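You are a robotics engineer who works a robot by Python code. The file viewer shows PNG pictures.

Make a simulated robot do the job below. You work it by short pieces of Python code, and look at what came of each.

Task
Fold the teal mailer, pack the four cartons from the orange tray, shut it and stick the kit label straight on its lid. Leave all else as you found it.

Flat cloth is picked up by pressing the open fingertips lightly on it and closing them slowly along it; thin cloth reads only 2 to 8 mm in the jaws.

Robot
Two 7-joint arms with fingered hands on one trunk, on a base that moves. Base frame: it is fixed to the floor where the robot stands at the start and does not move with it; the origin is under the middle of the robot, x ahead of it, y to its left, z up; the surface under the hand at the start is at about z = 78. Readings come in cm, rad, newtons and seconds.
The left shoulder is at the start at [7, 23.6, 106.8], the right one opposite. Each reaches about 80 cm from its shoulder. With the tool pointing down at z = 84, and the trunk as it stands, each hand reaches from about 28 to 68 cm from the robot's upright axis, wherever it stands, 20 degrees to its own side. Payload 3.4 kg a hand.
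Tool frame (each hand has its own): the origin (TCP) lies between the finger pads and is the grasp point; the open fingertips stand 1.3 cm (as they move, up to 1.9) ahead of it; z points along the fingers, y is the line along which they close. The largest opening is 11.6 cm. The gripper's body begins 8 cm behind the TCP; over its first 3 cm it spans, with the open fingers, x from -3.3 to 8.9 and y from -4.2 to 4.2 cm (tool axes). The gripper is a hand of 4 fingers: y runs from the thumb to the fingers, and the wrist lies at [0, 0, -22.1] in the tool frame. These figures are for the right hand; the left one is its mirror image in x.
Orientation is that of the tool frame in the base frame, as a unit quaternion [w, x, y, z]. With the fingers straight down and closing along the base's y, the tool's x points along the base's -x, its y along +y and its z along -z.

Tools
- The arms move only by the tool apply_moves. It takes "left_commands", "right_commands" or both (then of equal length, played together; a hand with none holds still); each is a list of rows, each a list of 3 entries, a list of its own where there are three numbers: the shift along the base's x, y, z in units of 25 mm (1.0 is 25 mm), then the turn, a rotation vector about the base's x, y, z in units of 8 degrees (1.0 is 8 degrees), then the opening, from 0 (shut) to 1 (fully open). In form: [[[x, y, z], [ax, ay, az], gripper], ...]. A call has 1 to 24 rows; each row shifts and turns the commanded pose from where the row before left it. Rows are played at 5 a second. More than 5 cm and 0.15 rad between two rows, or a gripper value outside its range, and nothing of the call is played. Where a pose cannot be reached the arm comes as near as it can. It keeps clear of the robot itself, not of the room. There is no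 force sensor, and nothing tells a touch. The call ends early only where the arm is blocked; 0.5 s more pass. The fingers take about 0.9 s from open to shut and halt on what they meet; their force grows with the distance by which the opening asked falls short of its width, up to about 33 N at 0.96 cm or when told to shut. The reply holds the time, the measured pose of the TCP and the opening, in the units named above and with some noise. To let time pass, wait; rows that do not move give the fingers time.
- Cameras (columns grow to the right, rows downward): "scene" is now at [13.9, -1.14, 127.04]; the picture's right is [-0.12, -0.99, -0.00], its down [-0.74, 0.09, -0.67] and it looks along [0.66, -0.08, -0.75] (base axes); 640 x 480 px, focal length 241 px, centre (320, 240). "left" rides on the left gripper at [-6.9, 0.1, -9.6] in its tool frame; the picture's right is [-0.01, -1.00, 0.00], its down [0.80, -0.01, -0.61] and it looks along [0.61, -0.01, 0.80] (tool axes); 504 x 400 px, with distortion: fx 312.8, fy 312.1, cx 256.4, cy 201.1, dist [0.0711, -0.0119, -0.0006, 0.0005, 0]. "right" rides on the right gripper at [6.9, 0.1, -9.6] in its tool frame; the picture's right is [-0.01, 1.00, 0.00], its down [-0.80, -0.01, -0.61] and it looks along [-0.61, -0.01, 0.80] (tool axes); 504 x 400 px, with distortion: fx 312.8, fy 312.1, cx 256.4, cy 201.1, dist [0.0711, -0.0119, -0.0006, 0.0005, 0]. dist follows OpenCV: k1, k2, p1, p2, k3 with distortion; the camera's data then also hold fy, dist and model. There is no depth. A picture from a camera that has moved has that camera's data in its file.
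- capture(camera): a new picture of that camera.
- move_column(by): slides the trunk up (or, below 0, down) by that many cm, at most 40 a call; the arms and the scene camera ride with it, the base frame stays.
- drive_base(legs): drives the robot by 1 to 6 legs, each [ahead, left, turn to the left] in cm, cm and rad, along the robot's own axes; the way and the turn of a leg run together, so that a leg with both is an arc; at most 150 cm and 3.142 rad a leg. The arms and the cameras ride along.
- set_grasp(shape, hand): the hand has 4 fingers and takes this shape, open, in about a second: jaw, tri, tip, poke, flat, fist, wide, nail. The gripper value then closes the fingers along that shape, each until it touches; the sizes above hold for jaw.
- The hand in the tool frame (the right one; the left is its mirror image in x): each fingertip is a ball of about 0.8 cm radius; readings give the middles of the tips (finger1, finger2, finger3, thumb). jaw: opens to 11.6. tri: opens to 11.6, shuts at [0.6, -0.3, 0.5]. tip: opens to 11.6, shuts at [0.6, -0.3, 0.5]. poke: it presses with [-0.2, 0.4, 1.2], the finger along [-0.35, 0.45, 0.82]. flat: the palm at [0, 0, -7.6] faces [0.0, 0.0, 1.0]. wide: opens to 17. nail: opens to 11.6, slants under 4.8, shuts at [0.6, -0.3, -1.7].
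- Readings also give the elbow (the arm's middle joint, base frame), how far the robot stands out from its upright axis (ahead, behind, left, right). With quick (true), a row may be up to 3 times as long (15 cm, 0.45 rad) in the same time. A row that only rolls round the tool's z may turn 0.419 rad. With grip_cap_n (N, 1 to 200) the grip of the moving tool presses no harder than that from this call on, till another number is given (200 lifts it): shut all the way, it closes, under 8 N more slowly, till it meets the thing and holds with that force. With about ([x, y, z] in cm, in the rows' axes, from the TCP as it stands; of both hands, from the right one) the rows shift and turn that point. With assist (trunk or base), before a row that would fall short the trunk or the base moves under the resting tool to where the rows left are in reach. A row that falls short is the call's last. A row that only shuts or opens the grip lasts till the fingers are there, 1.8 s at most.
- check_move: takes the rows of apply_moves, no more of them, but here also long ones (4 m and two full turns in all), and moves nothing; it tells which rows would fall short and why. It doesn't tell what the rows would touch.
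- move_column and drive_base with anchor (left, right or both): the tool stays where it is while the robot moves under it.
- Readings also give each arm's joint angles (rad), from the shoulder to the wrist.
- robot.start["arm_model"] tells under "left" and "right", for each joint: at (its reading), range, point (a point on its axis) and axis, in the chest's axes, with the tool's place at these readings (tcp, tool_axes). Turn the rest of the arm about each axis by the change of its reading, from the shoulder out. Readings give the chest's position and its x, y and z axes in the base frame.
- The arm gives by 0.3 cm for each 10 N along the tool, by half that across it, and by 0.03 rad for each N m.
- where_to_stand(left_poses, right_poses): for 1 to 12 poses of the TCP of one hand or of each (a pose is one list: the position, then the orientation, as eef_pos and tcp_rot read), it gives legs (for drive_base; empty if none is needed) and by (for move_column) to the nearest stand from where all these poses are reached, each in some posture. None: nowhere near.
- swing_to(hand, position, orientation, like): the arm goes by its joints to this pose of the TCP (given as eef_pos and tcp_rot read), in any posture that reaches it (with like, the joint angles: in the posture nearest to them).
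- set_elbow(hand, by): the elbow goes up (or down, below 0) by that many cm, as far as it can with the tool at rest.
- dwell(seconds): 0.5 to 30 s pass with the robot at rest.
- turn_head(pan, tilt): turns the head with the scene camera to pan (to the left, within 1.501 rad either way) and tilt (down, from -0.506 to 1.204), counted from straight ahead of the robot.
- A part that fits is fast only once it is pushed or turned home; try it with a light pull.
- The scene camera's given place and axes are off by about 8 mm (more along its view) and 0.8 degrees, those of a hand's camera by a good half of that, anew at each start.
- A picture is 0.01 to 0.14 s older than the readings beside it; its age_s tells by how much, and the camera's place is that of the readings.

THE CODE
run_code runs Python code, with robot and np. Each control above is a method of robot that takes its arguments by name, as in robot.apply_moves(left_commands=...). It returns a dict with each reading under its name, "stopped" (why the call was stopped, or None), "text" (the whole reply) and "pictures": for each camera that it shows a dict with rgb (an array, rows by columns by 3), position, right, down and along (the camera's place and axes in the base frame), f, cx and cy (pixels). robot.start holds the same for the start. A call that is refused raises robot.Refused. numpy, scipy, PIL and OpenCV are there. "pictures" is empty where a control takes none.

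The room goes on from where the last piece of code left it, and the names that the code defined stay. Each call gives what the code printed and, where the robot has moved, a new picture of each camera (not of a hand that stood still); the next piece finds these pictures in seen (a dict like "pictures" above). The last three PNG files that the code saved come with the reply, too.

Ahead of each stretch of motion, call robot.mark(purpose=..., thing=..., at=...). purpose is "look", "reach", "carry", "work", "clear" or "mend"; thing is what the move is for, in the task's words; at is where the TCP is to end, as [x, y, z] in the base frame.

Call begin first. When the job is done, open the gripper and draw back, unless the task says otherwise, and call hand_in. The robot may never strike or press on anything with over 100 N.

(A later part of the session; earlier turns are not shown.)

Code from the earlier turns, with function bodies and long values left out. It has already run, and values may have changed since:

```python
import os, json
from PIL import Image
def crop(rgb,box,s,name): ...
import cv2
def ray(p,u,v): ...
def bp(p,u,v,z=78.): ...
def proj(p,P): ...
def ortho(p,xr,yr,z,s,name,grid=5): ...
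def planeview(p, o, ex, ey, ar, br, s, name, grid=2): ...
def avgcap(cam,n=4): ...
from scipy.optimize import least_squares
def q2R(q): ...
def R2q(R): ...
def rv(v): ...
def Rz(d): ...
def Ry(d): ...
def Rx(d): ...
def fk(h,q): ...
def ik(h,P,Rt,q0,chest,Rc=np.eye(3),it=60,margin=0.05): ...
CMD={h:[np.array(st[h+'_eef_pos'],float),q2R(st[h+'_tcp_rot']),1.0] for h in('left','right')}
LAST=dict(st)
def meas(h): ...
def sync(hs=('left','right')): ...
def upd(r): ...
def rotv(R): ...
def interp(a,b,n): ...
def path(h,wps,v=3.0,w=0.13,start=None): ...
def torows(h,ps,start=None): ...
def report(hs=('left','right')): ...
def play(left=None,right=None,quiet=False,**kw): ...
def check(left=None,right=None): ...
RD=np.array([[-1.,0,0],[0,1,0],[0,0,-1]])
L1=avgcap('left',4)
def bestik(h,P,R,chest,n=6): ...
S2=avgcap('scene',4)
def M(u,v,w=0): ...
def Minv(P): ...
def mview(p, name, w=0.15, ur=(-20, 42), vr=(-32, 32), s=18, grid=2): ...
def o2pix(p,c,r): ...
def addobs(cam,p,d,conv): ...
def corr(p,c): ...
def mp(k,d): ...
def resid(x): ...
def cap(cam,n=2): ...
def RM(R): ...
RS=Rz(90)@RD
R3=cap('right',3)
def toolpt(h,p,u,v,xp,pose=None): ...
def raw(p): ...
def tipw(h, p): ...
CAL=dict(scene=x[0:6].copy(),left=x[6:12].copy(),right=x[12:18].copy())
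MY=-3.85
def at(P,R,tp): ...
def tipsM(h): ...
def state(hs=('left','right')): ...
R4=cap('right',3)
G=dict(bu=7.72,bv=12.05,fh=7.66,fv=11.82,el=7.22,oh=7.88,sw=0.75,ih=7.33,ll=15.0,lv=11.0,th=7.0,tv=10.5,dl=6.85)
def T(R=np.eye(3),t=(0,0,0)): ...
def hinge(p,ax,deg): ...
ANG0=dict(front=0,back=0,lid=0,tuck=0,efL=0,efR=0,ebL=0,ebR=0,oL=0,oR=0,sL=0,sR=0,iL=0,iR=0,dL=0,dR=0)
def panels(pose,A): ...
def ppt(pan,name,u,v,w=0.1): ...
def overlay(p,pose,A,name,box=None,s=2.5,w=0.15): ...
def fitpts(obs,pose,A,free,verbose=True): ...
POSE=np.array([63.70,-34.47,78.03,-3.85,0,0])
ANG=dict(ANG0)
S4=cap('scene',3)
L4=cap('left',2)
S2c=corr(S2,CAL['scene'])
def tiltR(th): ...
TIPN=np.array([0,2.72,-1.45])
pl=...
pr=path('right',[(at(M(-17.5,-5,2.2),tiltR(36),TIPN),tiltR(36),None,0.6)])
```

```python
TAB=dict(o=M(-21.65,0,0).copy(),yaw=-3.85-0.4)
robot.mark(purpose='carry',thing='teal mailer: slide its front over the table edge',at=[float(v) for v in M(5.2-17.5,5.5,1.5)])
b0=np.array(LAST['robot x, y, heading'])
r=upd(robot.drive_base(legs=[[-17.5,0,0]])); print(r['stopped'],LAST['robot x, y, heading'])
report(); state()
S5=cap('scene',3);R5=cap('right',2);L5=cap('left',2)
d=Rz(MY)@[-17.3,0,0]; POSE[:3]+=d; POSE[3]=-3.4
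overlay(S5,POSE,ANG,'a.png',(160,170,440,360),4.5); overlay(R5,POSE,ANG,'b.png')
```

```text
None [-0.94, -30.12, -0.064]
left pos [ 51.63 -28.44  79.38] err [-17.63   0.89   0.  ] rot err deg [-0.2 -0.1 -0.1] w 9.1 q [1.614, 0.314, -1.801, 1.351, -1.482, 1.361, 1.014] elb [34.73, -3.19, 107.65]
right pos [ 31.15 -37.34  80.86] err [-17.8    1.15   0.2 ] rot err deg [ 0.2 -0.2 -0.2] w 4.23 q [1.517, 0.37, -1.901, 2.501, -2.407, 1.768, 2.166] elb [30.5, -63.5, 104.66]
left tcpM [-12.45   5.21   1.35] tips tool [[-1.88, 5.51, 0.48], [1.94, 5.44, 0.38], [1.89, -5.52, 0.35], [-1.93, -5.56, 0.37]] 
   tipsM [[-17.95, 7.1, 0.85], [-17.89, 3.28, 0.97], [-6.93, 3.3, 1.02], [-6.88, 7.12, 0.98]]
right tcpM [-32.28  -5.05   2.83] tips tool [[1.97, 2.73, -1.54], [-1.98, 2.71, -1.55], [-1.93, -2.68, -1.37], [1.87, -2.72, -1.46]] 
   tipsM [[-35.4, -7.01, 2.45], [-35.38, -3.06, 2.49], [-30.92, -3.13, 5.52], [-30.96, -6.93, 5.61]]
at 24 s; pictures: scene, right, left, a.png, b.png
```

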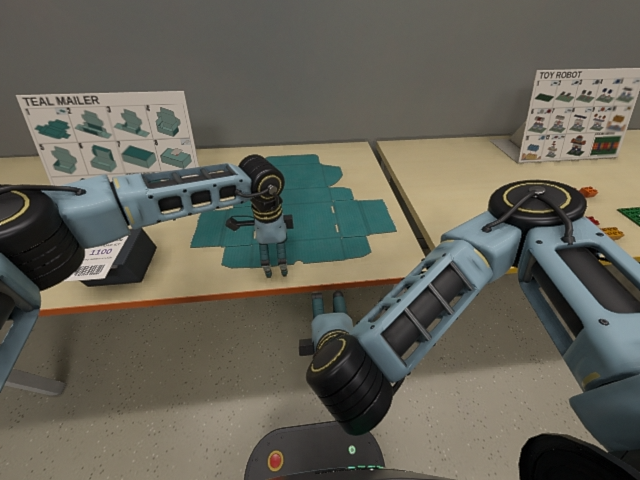

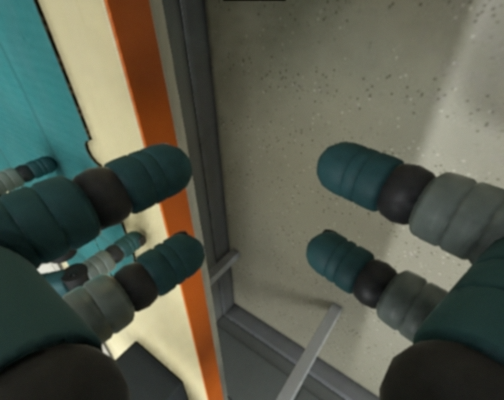

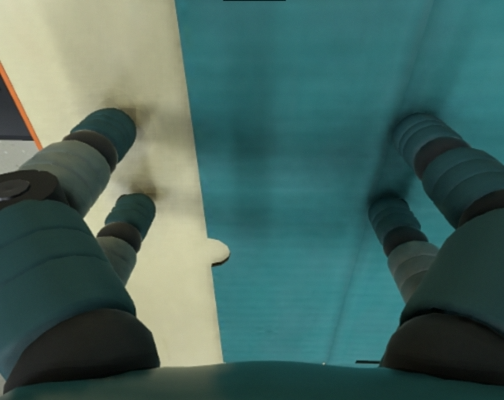

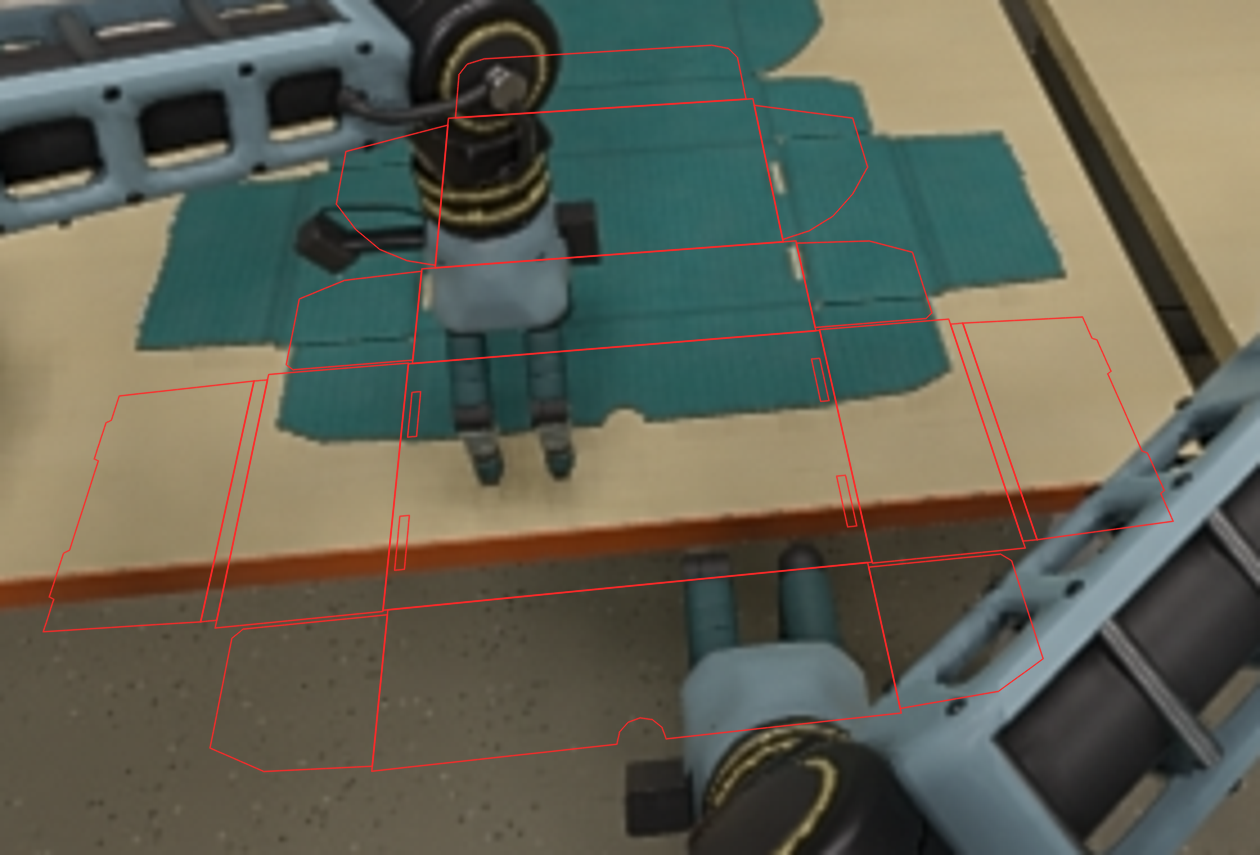

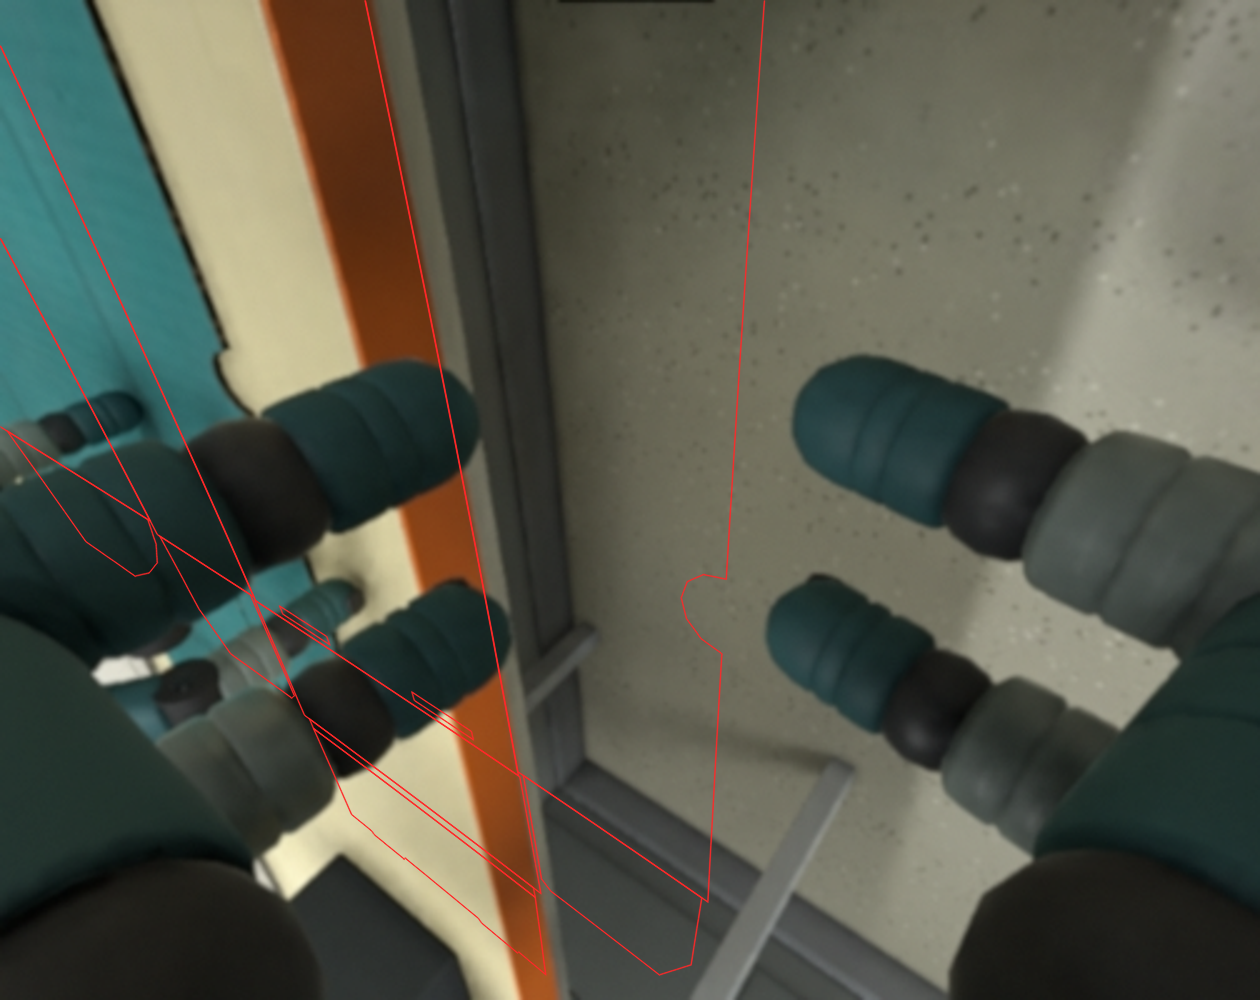

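```python
print(LAST['text'])
for i in range(3):
    p=robot.capture(camera='left')['pictures']['left']; print(p['position'],p['along'])
POSE=np.array([63.85,-34.4,78.03,-3.4,0,0])
overlay(S5,POSE,ANG,'a.png',(170,140,420,300),5); overlay(L5,POSE,ANG,'b.png')
crop(R5['rgb'],(0,130,170,300),6,'c.png')
print(os.listdir('pics')[:50])
```

```text
t: 23.7
left_eef_pos: [51.63, -28.44, 79.38]
left_tcp_rot: [-0.001, -0.682, 0.731, -0.002]
left_gripper_width: 9.1
left_shape: jaw
left_fingertips: [[-1.88, 5.51, 0.48], [1.94, 5.44, 0.38], [1.89, -5.52, 0.35], [-1.93, -5.56, 0.37]]
left_joint angles: [1.614, 0.314, -1.801, 1.351, -1.482, 1.361, 1.014]
left_elbow: [34.73, -3.19, 107.65]
right_eef_pos: [31.15, -37.34, 80.86]
right_tcp_rot: [0.213, -0.648, 0.696, -0.226]
right_gripper_width: 4.23
right_shape: nail
right_fingertips: [[1.97, 2.73, -1.54], [-1.98, 2.71, -1.55], [-1.93, -2.68, -1.37], [1.87, -2.72, -1.46]]
right_joint angles: [1.517, 0.37, -1.901, 2.501, -2.407, 1.768, 2.166]
right_elbow: [30.5, -63.5, 104.66]
trunk travel left (down, up): [-57.6, 36.4]
robot x, y, heading: [-0.94, -30.12, -0.064]
stands out: [59.2, 26.3, 36.5, 38.3]
chest position: [-0.53, -30.56, 106.95]
chest axes: [[0.998, -0.0636, -0.0021], [0.0636, 0.998, 0.0001], [0.0021, -0.0002, 1.0]]
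head pan, tilt: [-0.117, 0.838]
[ 52.07 -21.53  89.1 ] [-0.034 -0.61  -0.792]
[ 52.07 -21.53  89.1 ] [-0.034 -0.61  -0.792]
[ 52.07 -21.53  89.1 ] [-0.034 -0.61  -0.792]
['001_scene.png', '014_left.png', '083_left.json', '054_left.png', '020_scene.png', '032_left.json', '001_right.png', '056_right.png', '065_scene.json', '016_right.json', '054_scene.json', '036_scene.png', '068_left.json', '022_scene.json', '044_left.png', '071_scene.png', '056_right.json', '080_scene.png', '058_right.png', '074_scene.png', '049_right.json', '079_left.json', '069_left.png', '019_scene.json', '043_left.json', '047_right.json', '023_scene.png', '032_right.png', '062_right.png', '000_scene.png', '010_right.json', '071_left.png', '071_scene.json', '039_right.json', '010_scene.png', '067_scene.png', '044_scene.json', '044_right.png', '000_left.json', '016_left.json', '006_scene.png', '028_left.png', '076_right.json', '001_right.json', '036_scene.json', '078_left.json', '000_left.png', '061_right.json', '002_scene.png', '080_right.json']
at 24 s; pictures: a.png, b.png, c.png
```

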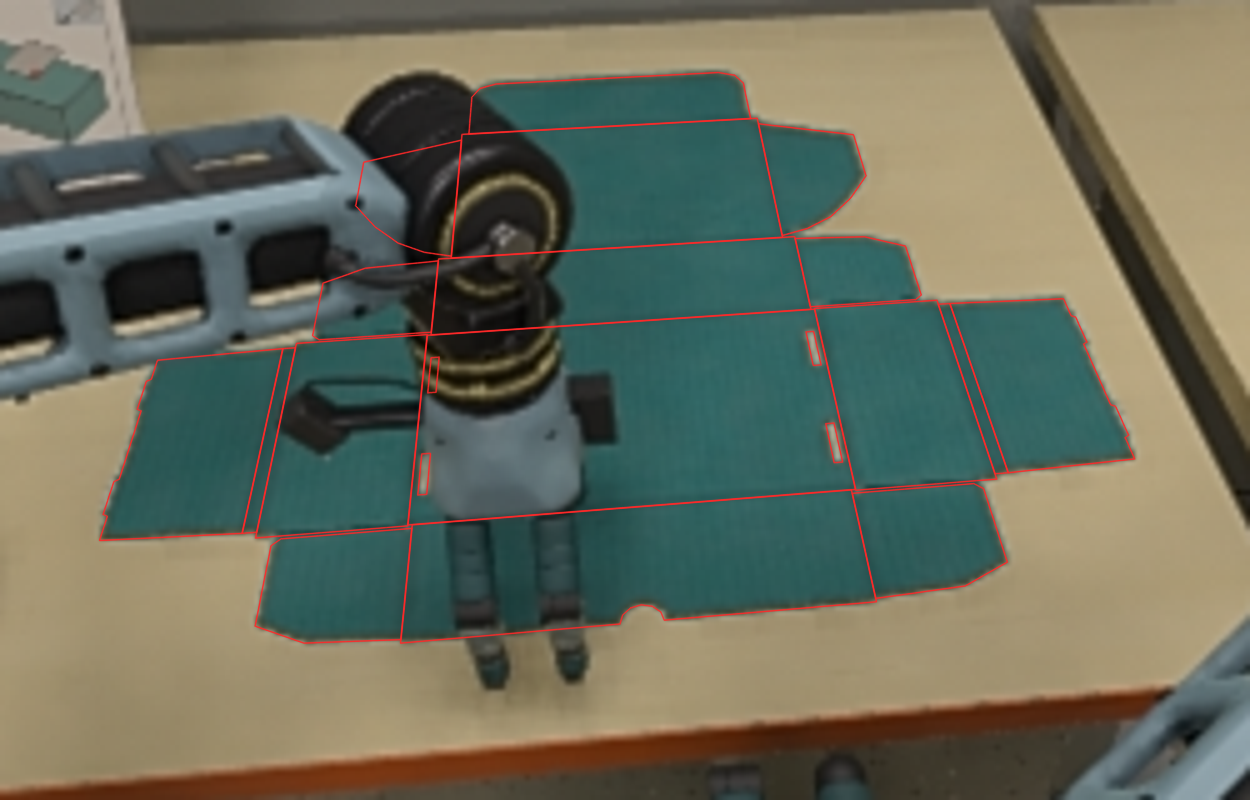

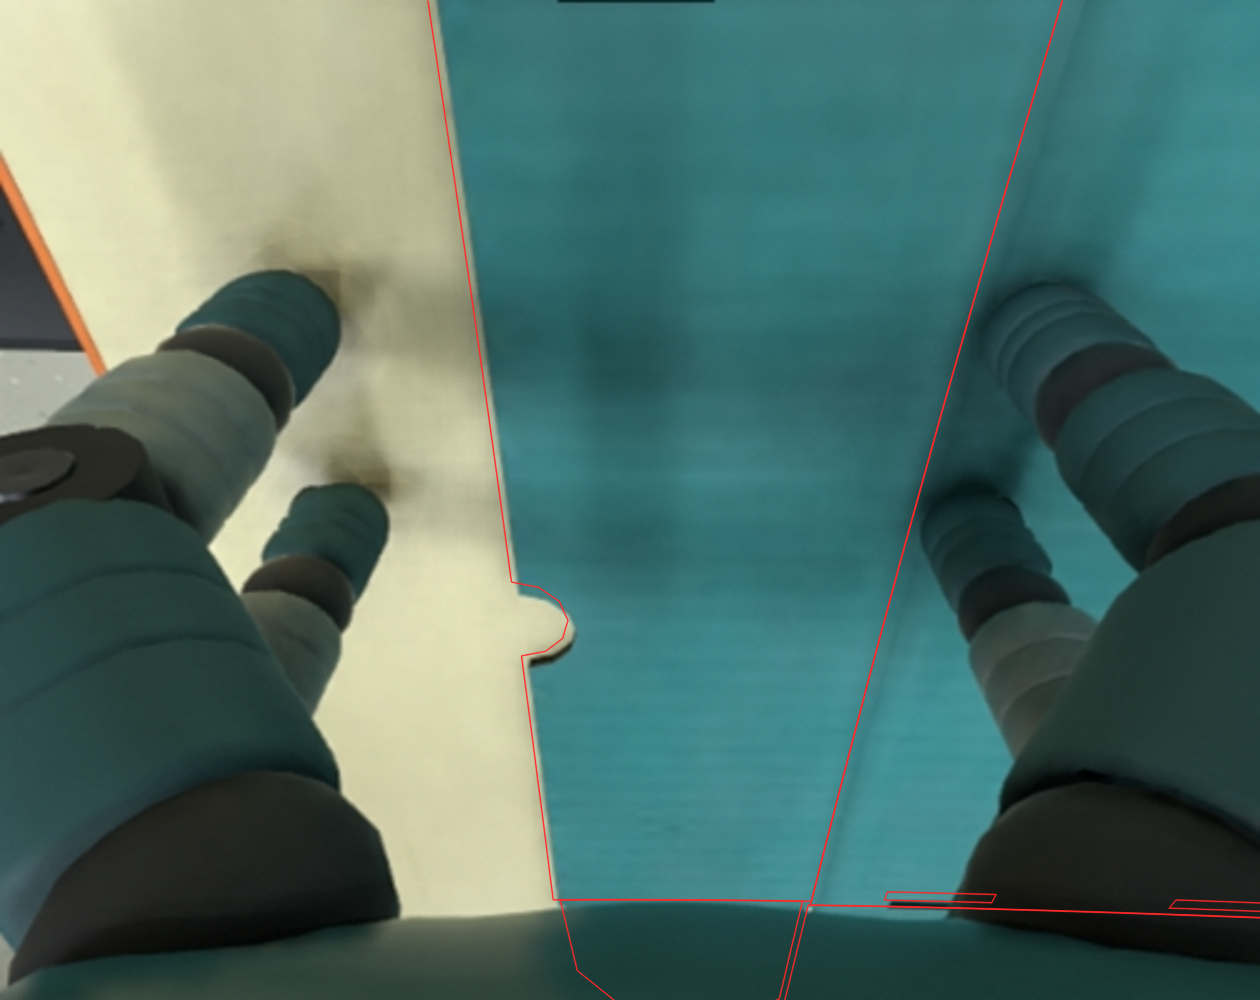

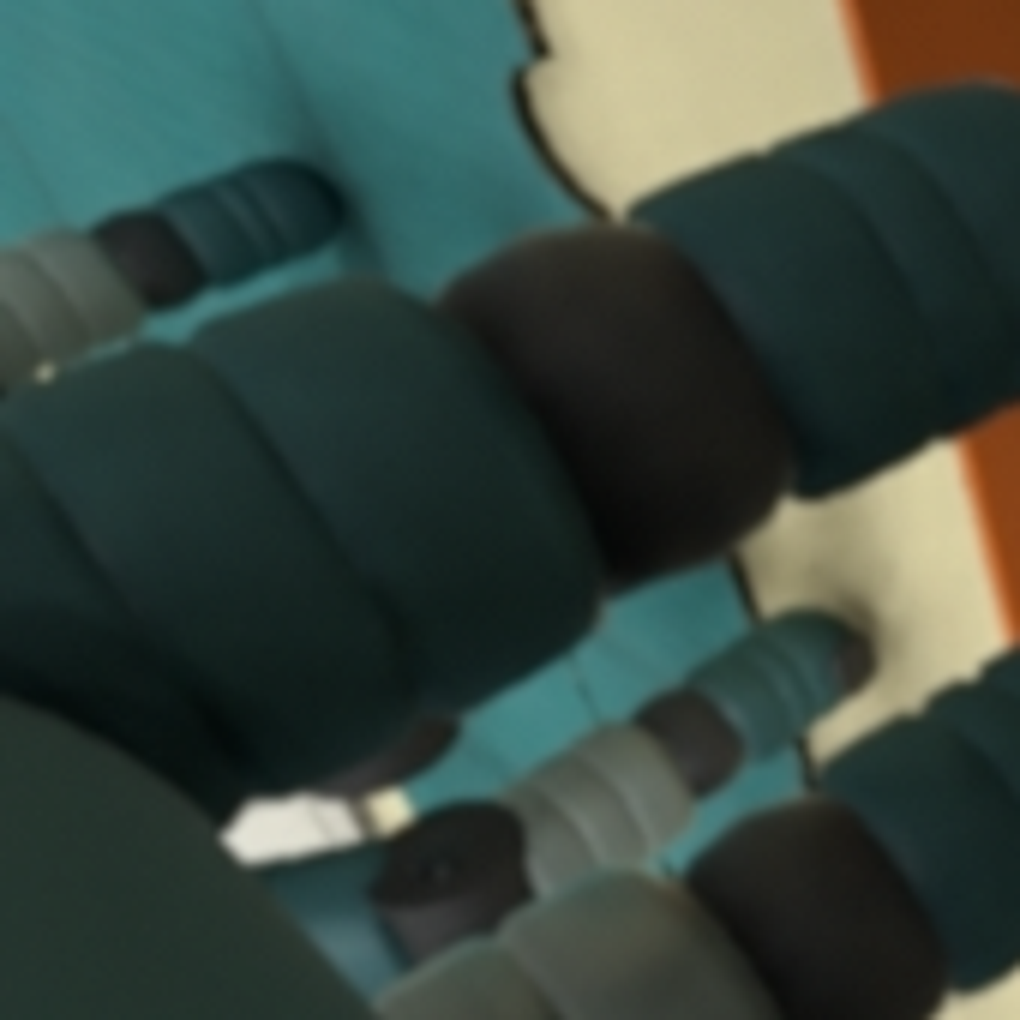

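```python
MO=np.array([63.85,-34.4,78.03]); MY=-3.4
sync()
FT=np.array([0,-5.5,0.42])
P,R=CMD['left'][:2]; f0=P+R@FT; R1=Rz(MY)@Ry(3)@Rz(-MY)@R
d=Rz(-3.85)@np.array([-1.,0,0])
pl=path('left',[(at(f0+[0,0,-0.5],R1,FT),R1,None,0.3),(at(f0+[0,0,-0.5],R1,FT)+d*3,None,None,0.75)])
robot.mark(purpose='carry',thing='teal mailer: slide its front over the table edge',at=[float(v) for v in P+d*11])
r=play(left=pl); state(['left'])
S5=cap('scene',2);L5=cap('left',2)
overlay(S5,POSE,ANG,'a.png',(170,140,420,300),5)
```

```text
t 25.3
left pos [ 48.75 -28.42  79.72] err [ 0.08 -0.18  0.55] rot err deg [-0.4 -1.6 -0.2] w 8.83 q [1.625, 0.361, -1.798, 1.473, -1.477, 1.374, 1.087] elb [34.75, -2.07, 108.05]
left tcpM [-15.43   5.07   1.69] tips tool [[-1.88, 4.45, 0.61], [1.91, 4.5, 0.63], [1.88, -4.82, 0.54], [-1.93, -5.24, 0.51]] 
   tipsM [[-19.87, 7.01, 1.16], [-19.96, 3.22, 1.18], [-10.65, 3.13, 1.06], [-10.18, 6.93, 1.05]]
at 25 s; pictures: scene, left, a.png
```

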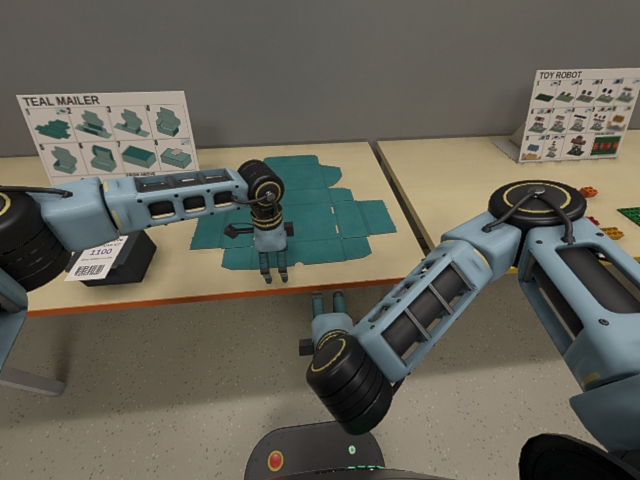

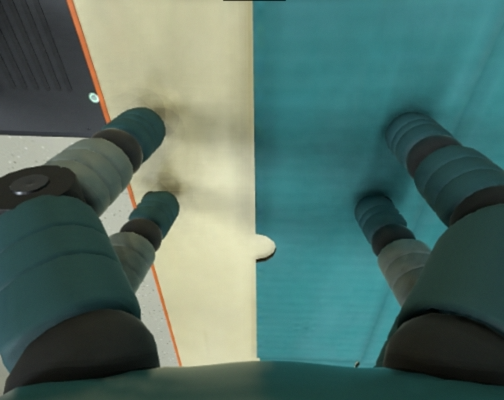

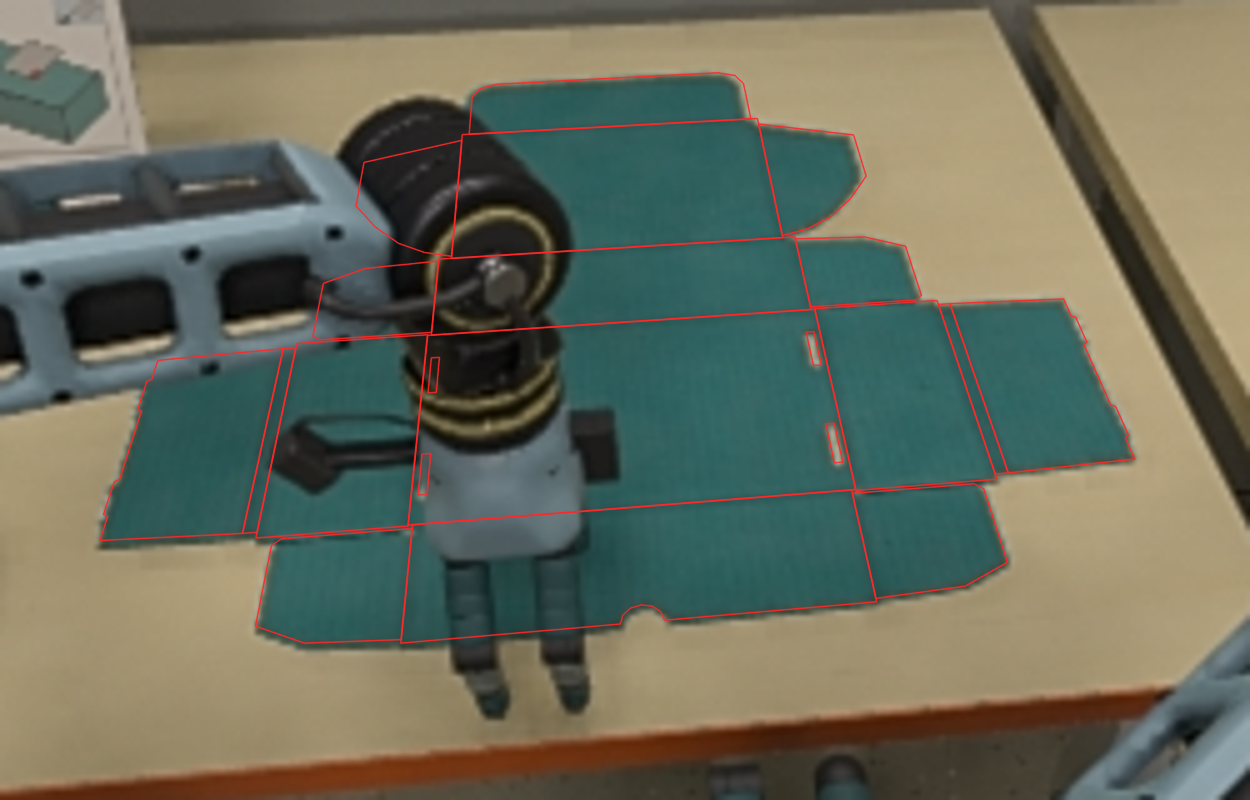

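```python
MO=MO+Rz(MY)@[-0.2,0,0]; MY=-3.0; POSE[:3]=MO; POSE[3]=MY
NEAR=np.array([1.9,0,0.5])
Ra=RM(Ry(-24)@RD)
P=CMD['left'][0]
pl=path('left',[(P+[0.8,0,2.2],Rz(-8)@CMD['left'][1],0.9,2.5),(at(M(1.8,3.5,2.6),Ra,NEAR),Ra,1.0,2.0),(at(M(2,3.5,1.3),Ra,NEAR),None,None,0.7),(at(M(2,3.5,0.55),Ra,NEAR),None,None,0.4)],w=0.14)
def dragto(d0,d1,n):
    out=[]
    for k in range(1,n+1):
        dd=d0+(d1-d0)*k/n; R=RM(Ry(-24*(1-dd/17.3))@RD); out.append([at(M(2,3.5,0.55)+Rz(-3.85)@[-dd,0,0],R,NEAR),R,1.0])
    return out
check(left=pl+dragto(0,17.3,8))
robot.mark(purpose='mend',thing='teal mailer: pad hold to slide it over the table edge',at=[float(v) for v in pl[-1][0]])
r=play(left=pl); state(['left'])
robot.mark(purpose='carry',thing='teal mailer: slide its front over the table edge',at=[float(v) for v in M(-13.4,3.5,1.4)])
r=play(left=dragto(0,4,4)); state(['left'])
S5=cap('scene',2)
overlay(S5,POSE,ANG,'a.png',(170,140,420,300),5)
```

```text
left 24 rows: every row is in reach
left fingertips at the last pose, as now bent (base frame): [[52.6, -25.7, 78.4], [48.8, -25.5, 78.4], [48.3, -34.8, 78.6], [52.1, -35.5, 78.5]]
t 29.1
left pos [ 67.48 -31.13  80.21] err [ 0.12 -0.05  0.4 ] rot err deg [-0.1  0.1 -0.1] w 11.57 q [1.548, 0.009, -1.826, 0.733, -1.705, 1.08, -0.745] elb [35.08, -11.94, 105.76]
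left tcpM [3.65 3.45 2.18] tips tool [[-1.87, 6.59, 0.46], [1.9, 6.63, 0.4], [1.93, -6.7, 0.41], [-1.98, -6.61, 0.43]] 
   tipsM [[5.56, 10.04, 2.51], [2.09, 10.08, 1.04], [2.05, -3.25, 1.03], [5.63, -3.16, 2.6]]
t 30.5
left pos [ 63.67 -31.    79.94] err [ 0.19 -0.18  0.28] rot err deg [-0.1  0.  -0.4] w 11.58 q [1.58, 0.101, -1.819, 0.939, -1.676, 1.164, -0.665] elb [35.1, -8.99, 106.3]
left tcpM [-0.16  3.38  1.91] tips tool [[-1.87, 6.59, 0.46], [1.93, 6.72, 0.33], [1.92, -6.63, 0.48], [-1.98, -6.61, 0.43]] 
   tipsM [[1.81, 9.96, 2.05], [-1.84, 10.11, 0.97], [-1.87, -3.24, 0.86], [1.81, -3.24, 2.14]]
at 31 s; pictures: scene, left, a.png
```

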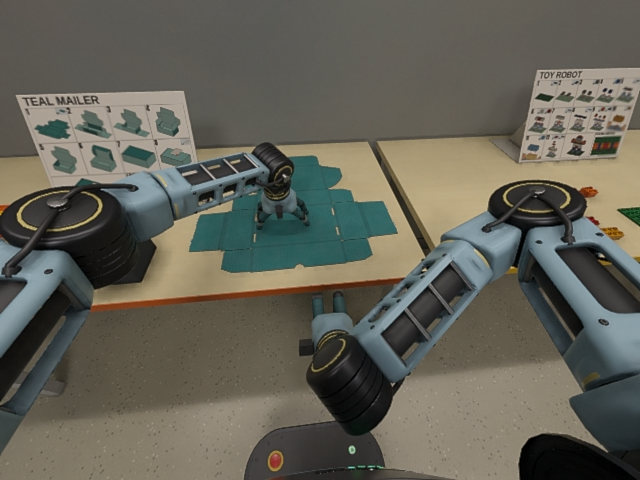

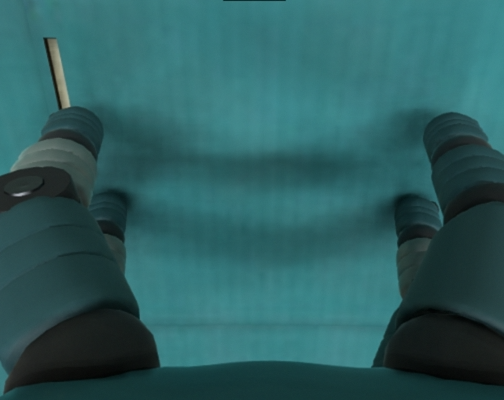

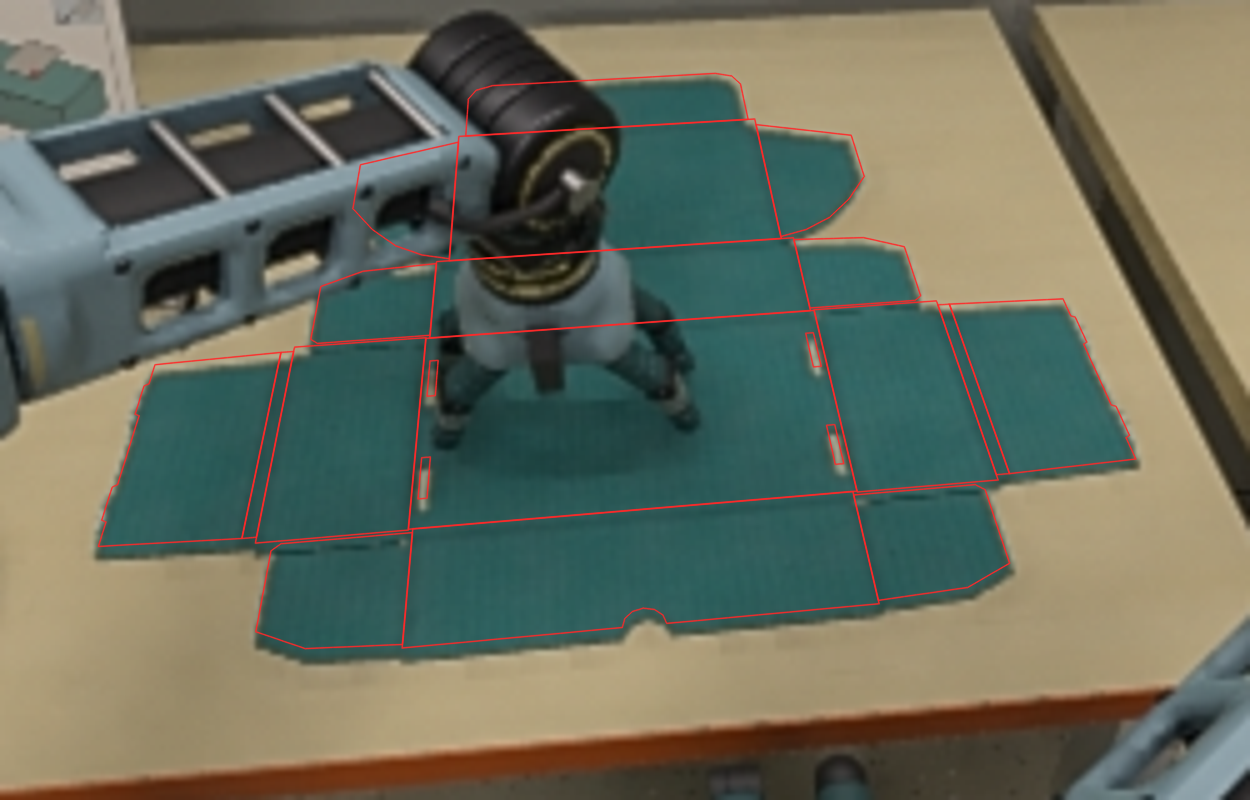

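```python
from scipy.ndimage import map_coordinates, gaussian_filter
def teal(rgb):
    f=rgb.astype(float); return gaussian_filter((f[...,1]+f[...,2])/2-f[...,0],0.6)
PN=['x','y','z','yaw','pitch','roll']
def autofit(pics,pose,A,free,names=None,rng=(6,3,2),thr=4.0,verbose=True):
    pose=np.array(pose,float);A=dict(A)
    def un(z):
        po=pose.copy();a=dict(A)
        for n,t in zip(free,z):
            if n in PN: po[PN.index(n)]=t
            else: a[n]=t
        return po,a
    z=np.array([pose[PN.index(n)] if n in PN else A[n] for n in free],float); z0=z.copy()
    Ts=[teal(p['rgb']) for p in pics]
    for rg in rng:
        pan=panels(*un(z)); obs=[]
        for k,(B,o) in pan.items():
            if k.startswith('slot') or (names and k not in names): continue
            o=np.array(o+[o[0]],float); cen=o[:-1].mean(0)
            for a,b in zip(o[:-1],o[1:]):
                Ln=np.linalg.norm(b-a)
                if Ln<1.5: continue
                for t in np.linspace(0.12,0.88,max(2,int(Ln/1.0))):
                    q=a+(b-a)*t; q2=q+(b-a)/Ln*0.2; nin=np.array([-(b-a)[1],(b-a)[0]])/Ln; nin*=np.sign(nin@(cen-q))
                    for p,Tm in zip(pics,Ts):
                        uv=proj(p,[ppt(pan,k,*q),ppt(pan,k,*q2),ppt(pan,k,*(q+nin*0.3))])
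                        if not np.isfinite(uv).all() or not(8<uv[0,0]<Tm.shape[1]-8 and 8<uv[0,1]<Tm.shape[0]-8): continue
                        tg=uv[1]-uv[0]; tg/=np.linalg.norm(tg)+1e-9; n=np.array([-tg[1],tg[0]]); n*=np.sign(n@(uv[2]-uv[0])+1e-9)
                        sc=1 if p['f']<260 else 2
                        s=np.arange(-rg*sc-2,rg*sc+2.01,0.25); pr=map_coordinates(Tm,[uv[0,1]+n[1]*s,uv[0,0]+n[0]*s],order=1,mode='nearest')
                        g=(pr[8:]-pr[:-8])/2; i=np.argmax(g)
                        if g[i]>thr and 0<i<len(g)-1 and pr[max(i-4,0)]<2 and pr[min(i+12,len(pr)-1)]>20: obs.append((p,k,q,uv[0]+n*s[i+4],n,sc))
        def f(zz):
            pn=panels(*un(zz)); out=[]
            for p in pics:
                ob=[o for o in obs if o[0] is p]
                if ob: out.append(((proj(p,[ppt(pn,o[1],*o[2]) for o in ob])-[o[3] for o in ob])*[o[4] for o in ob]).sum(1)/ob[0][5])
            return np.r_[np.concatenate(out),(zz-z0)*0.02]
        s=least_squares(f,z,loss='cauchy',f_scale=0.5); z=s.x
    if verbose:
        sd=np.sqrt(np.diag(np.linalg.pinv(s.jac.T@s.jac))); print(len(obs),'pts',{n:(round(float(t),2),round(float(e),2)) for n,t,e in zip(free,z,sd)},'med',np.median(np.abs(s.fun)).round(2))
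    return un(z)
print(autofit([S2c],[63.7,-34.47,78.03,-3.85,0,0],ANG,['x','y','yaw'])[0])
POSE,ANG=autofit([S5],POSE,ANG,['x','y','yaw'])
def setM():
    global MO,MY; MO=POSE[:3].copy(); MO[2]=78.03; MY=POSE[3]
setM(); print('table edge',Minv(TAB['o']))
# hands: jaw along v, leaning forward, near pair of tips on the table behind the side panels
NL=np.array([1.9,0,0.5]); NR=np.array([1.9,0,-1.45])
def pullpose(h,u,w,th):
    R=RM(Ry(-th)@RD); s=1 if h=='left' else -1
    return at(M(u,s*24.6,w),R,NL if h=='left' else NR),R
for th in(22,28):
    pl=path('left',[(*pullpose('left',8.6,1.0,th),0.36)]); pr=path('right',[(*pullpose('right',8.6,1.0,th),0.36)])
    check(left=pl,right=pr)
```

```text
197 pts {'x': (63.83, 0.04), 'y': (-34.41, 0.05), 'yaw': (-3.81, 0.11)} med 0.25
[ 63.833 -34.408  78.03   -3.807   0.      0.   ]
158 pts {'x': (63.01, 0.06), 'y': (-34.28, 0.06), 'yaw': (-2.59, 0.17)} med 0.25
table edge [-20.944   0.314   0.   ]
left 8 rows: left hand would fall short: row 8 (row 8: the arm is stretched; short by 1.5 cm and 0.0 rad; no clear posture reaches the last pose from here; it does with the base 10.0 cm ahead and 0.0 to the left; it does with the tool turned by [0.332, -0.384, 0.14] rad about the base axes; with assist the robot looks for a place from which the rows are in reach)
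left fingertips at the last pose, as now bent (base frame): [[76.6, -3.8, 80.4], [73.0, -3.5, 79.1], [72.4, -16.8, 79.0], [75.9, -16.9, 80.4]]
right 16 rows: right hand would fall short: row 16 (row 16: the arm is stretched; short by 2.3 cm and 0.07 rad; no clear posture reaches the last pose from here; it does with the base 10.0 cm ahead and 0.0 to the left; it does with the tool turned by [-0.017, -0.524, 0.0] rad about the base axes; with assist the robot looks for a place from which the rows are in reach)
right fingertips at the last pose, as now bent (base frame): [[70.5, -56.7, 79.1], [74.0, -56.8, 80.5], [73.7, -62.2, 80.5], [70.2, -62.1, 79.1]]
left 8 rows: every row is in reach
left fingertips at the last pose, as now bent (base frame): [[76.4, -3.8, 80.8], [73.0, -3.5, 79.1], [72.4, -16.8, 79.0], [75.7, -16.9, 80.8]]
right 16 rows: right hand would fall short: row 16 (row 16: the arm is stretched; short by 0.5 cm and 0.017 rad; the last pose is in reach with the trunk moved by -5.0 cm; with assist the robot looks for a place from which the rows are in reach)
right fingertips at the last pose, as now bent (base frame): [[70.6, -56.7, 79.0], [73.9, -56.8, 80.8], [73.7, -62.2, 80.8], [70.3, -62.1, 79.0]]
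at 31 s; pictures: scene
```

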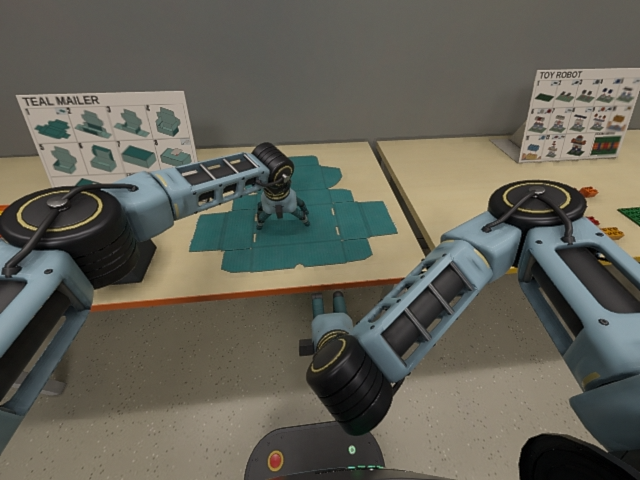

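```python
VV=dict(left=23.2,right=-24.0)
def pullpose(h,u,w,th=32):
    R=RM(Ry(-th)@RD); return at(M(u,VV[h],w),R,NL if h=='left' else NR),R
pl=path('left',[(CMD['left'][0]+[0,0.5,2.0],None,0.9,1.0),(*pullpose('left',8.2,3.0),0.2,1.6)])
pr=path('right',[(*pullpose('right',8.2,3.0),0.36,3.1)])
n=max(len(pl),len(pr)); pl+=[pl[-1]]*(n-len(pl)); pr+=[pr[-1]]*(n-len(pr))
for h,p in(('left',pl),('right',pr)): p+=path(h,[(*pullpose(h,8.5,1.5),None,0.8),(*pullpose(h,8.5,0.75),None,0.4)],start=p[-1])
print(len(pl),len(pr)); check(left=pl,right=pr)
print([ (np.round(min((a[0]+a[1]@np.array(t))[2] for t in [(1.9,6.3,-5),(1.9,-6.3,-5),(-1.9,6.3,-5),(1.9,2.7,-1.4),(-1.9,2.7,-1.4),(1.9,-2.7,-1.4)])-78.03,1)) for a in pr])
```

```text
21 21
left 21 rows: every row is in reach
left fingertips at the last pose, as now bent (base frame): [[76.1, -5.1, 80.8], [72.8, -4.9, 78.9], [72.2, -18.2, 78.8], [75.4, -18.3, 80.8]]
right 21 rows: every row is in reach
right fingertips at the last pose, as now bent (base frame): [[70.4, -56.1, 78.8], [73.6, -56.2, 80.8], [73.3, -61.6, 80.8], [70.1, -61.5, 78.8]]
[np.float64(2.3), np.float64(2.2), np.float64(2.2), np.float64(2.1), np.float64(2.1), np.float64(2.1), np.float64(2.1), np.float64(2.1), np.float64(2.2), np.float64(2.3), np.float64(2.3), np.float64(2.4), np.float64(2.5), np.float64(2.7), np.float64(2.8), np.float64(3.0), np.float64(3.0), np.float64(2.2), np.float64(1.5), np.float64(1.1), np.float64(0.7)]
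at 31 s; pictures: scene
```

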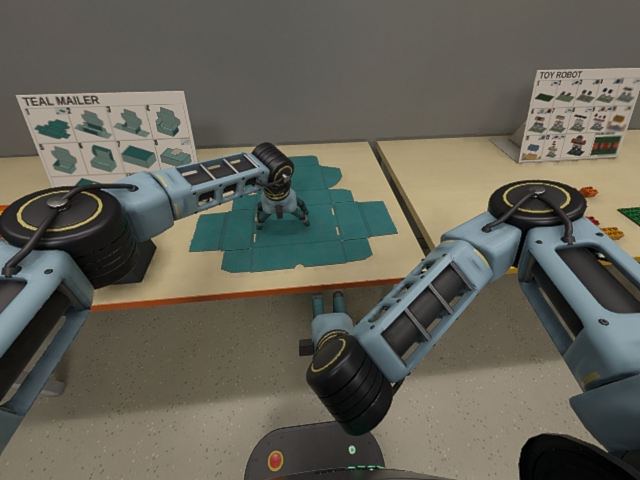

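```python
for k in range(17): pr[k][0]=pr[k][0]+[0,0,2.0*np.sin(np.pi*(k+1)/18)]
robot.mark(purpose='mend',thing='teal mailer: hook the back edges of its side panels',at=[float(v) for v in pr[-1][0]])
r=play(left=pl,right=pr); state()
```

```text
t 35.1
left pos [ 73.91 -11.67  80.32] err [ 0.02 -0.13  0.11] rot err deg [-0.2  0.2 -0.3] w 2.33 q [1.524, 0.438, -1.792, 0.855, -1.73, 0.859, -1.016] elb [33.97, -0.14, 105.33]
right pos [ 72.93 -58.87  78.72] err [ 0.14 -0.13  0.16] rot err deg [0.  0.1 0.1] w 4.21 q [1.363, 0.295, -1.433, 0.56, -1.906, 0.902, 1.878] elb [30.75, -61.51, 102.04]
left tcpM [ 9.87 23.07  2.29] tips tool [[-1.92, 1.88, 0.38], [1.95, 1.95, 0.47], [1.9, -1.86, 0.51], [-1.88, -2.0, 0.49]] 
   tipsM [[11.71, 24.95, 2.97], [8.47, 25.03, 0.85], [8.51, 21.22, 0.86], [11.71, 21.07, 2.87]]
right tcpM [ 11.02 -24.12   0.69] tips tool [[1.97, 2.73, -1.54], [-1.98, 2.71, -1.55], [-1.93, -2.68, -1.37], [1.87, -2.72, -1.46]] 
   tipsM [[8.53, -21.4, 0.95], [11.88, -21.41, 3.05], [11.94, -26.8, 2.87], [8.67, -26.85, 0.94]]
at 35 s; pictures: scene, right, left
```

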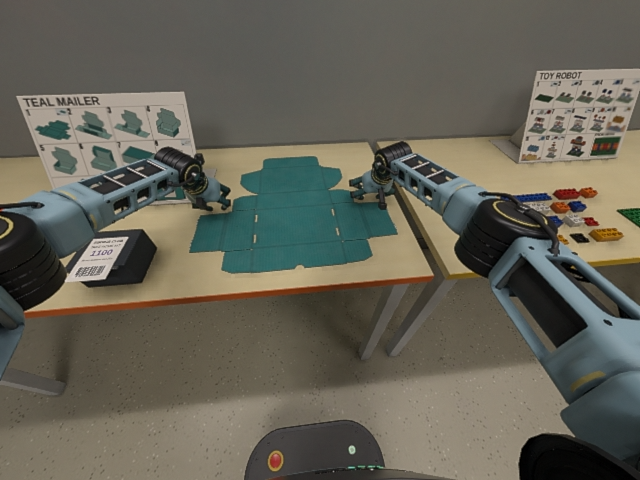

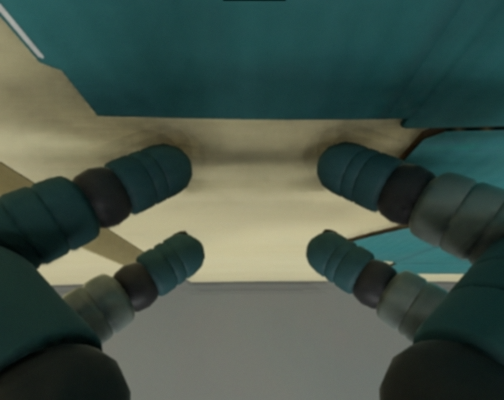

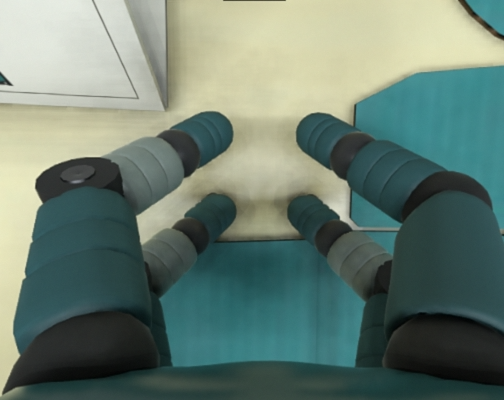

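```python
dT=Rz(-4.0)@np.array([-1.,0,0])
c0={h:CMD[h][0].copy() for h in CMD}
def pullrows(h,d0,d1,n):
    k0=(17.3+0.75-0.6) if h=='left' else (17.3+0.75+0.6)
    return [[c0[h]+dT*k0*(d0+(d1-d0)*k/n)+[0,0,-0.17],CMD[h][1],CMD[h][2]] for k in range(1,n+1)]
robot.mark(purpose='carry',thing='teal mailer: slide its front over the table edge',at=[float(v) for v in c0['right']+dT*18.6])
r=play(left=pullrows('left',0,0.03,1)+pullrows('left',0.03,0.3,5),right=pullrows('right',0,0.03,1)+pullrows('right',0.03,0.3,5)); state()
```

```text
t 36.8
left pos [ 68.69 -11.47  80.48] err [ 0.02 -0.29  0.44] rot err deg [-0.2 -0.2 -0.3] w 2.3 q [1.614, 0.649, -1.901, 1.283, -1.866, 0.862, -0.74] elb [32.01, 5.65, 107.41]
right pos [ 67.16 -58.41  78.71] err [-0.05 -0.06  0.32] rot err deg [0.  0.1 0.1] w 4.21 q [1.36, 0.609, -1.529, 1.154, -2.032, 0.958, 2.229] elb [27.35, -69.3, 102.33]
left tcpM [ 4.65 23.04  2.45] tips tool [[-1.92, 1.88, 0.38], [1.85, 2.01, 0.43], [1.9, -1.86, 0.51], [-1.88, -2.0, 0.49]] 
   tipsM [[6.49, 24.91, 3.14], [3.32, 25.05, 1.09], [3.3, 21.18, 1.01], [6.49, 21.03, 3.04]]
right tcpM [  5.24 -23.92   0.68] tips tool [[1.85, 2.58, -1.55], [-1.98, 2.71, -1.55], [-1.93, -2.68, -1.37], [1.87, -2.72, -1.46]] 
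   tipsM [[2.84, -21.35, 1.02], [6.09, -21.21, 3.04], [6.15, -26.6, 2.86], [2.88, -26.65, 0.93]]
at 37 s; pictures: scene, right, left
```

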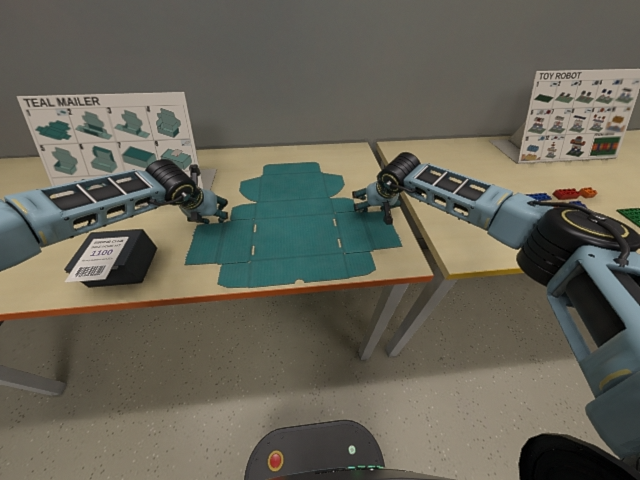

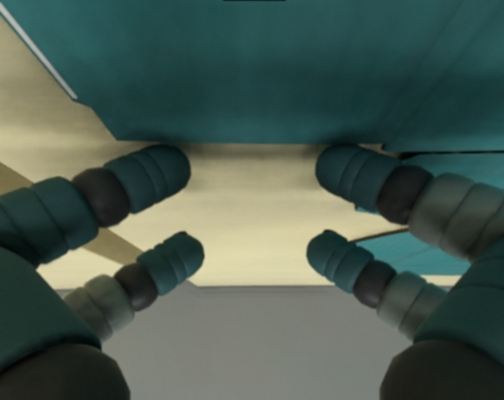

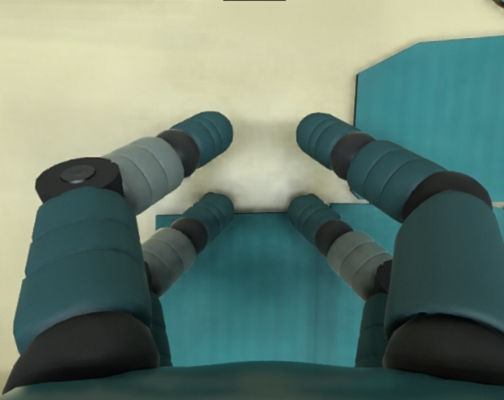

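```python
pl=pullrows('left',0.3,1,9); pr=pullrows('right',0.3,1,9)
for a in pl: a[0]=a[0]+[0,0,0.12]
for a in pr: a[0]=a[0]+[0,0,0.05]
r=play(left=pl,right=pr); state()
S6=cap('scene',3)
POSE[:3]+=dT*17.3; POSE[3]=-4.0
POSE,ANG=autofit([S6],POSE,ANG,['x','y','yaw','front'])
overlay(S6,POSE,ANG,'a.png',(140,170,460,370),4); setM(); print('table edge',Minv(TAB['o']))
```

```text
t 39.2
left pos [ 56.34 -10.51  80.41] err [-0.14 -0.18  0.25] rot err deg [-0.3 -0.2 -0.5] w 2.38 q [1.682, 0.997, -1.955, 1.93, -2.152, 0.993, -0.394] elb [26.25, 12.6, 108.22]
right pos [ 54.26 -57.57  78.71] err [ 0.07 -0.13  0.27] rot err deg [ 0. -0. -0.] w 4.24 q [1.339, 1.002, -1.593, 1.874, -2.239, 1.066, 2.608] elb [19.95, -77.23, 103.32]
left tcpM [-7.73 23.44  2.38] tips tool [[-1.92, 1.88, 0.38], [1.91, 1.94, 0.56], [1.92, -1.98, 0.54], [-1.88, -2.0, 0.49]] 
   tipsM [[-5.89, 25.31, 3.07], [-9.04, 25.38, 0.88], [-9.09, 21.46, 0.91], [-5.9, 21.43, 2.98]]
right tcpM [ -7.69 -23.67   0.68] tips tool [[1.92, 2.76, -1.54], [-1.98, 2.71, -1.55], [-1.93, -2.68, -1.37], [1.87, -2.72, -1.46]] 
   tipsM [[-10.13, -20.9, 0.97], [-6.83, -20.96, 3.05], [-6.78, -26.35, 2.86], [-10.05, -26.39, 0.92]]
179 pts {'x': (46.1, 0.06), 'y': (-32.93, 0.05), 'yaw': (-4.13, 0.12), 'front': (-0.48, 1.54)} med 0.26
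table edge [-3.98  -0.374  0.   ]
at 39 s; pictures: scene, right, left, a.png
```

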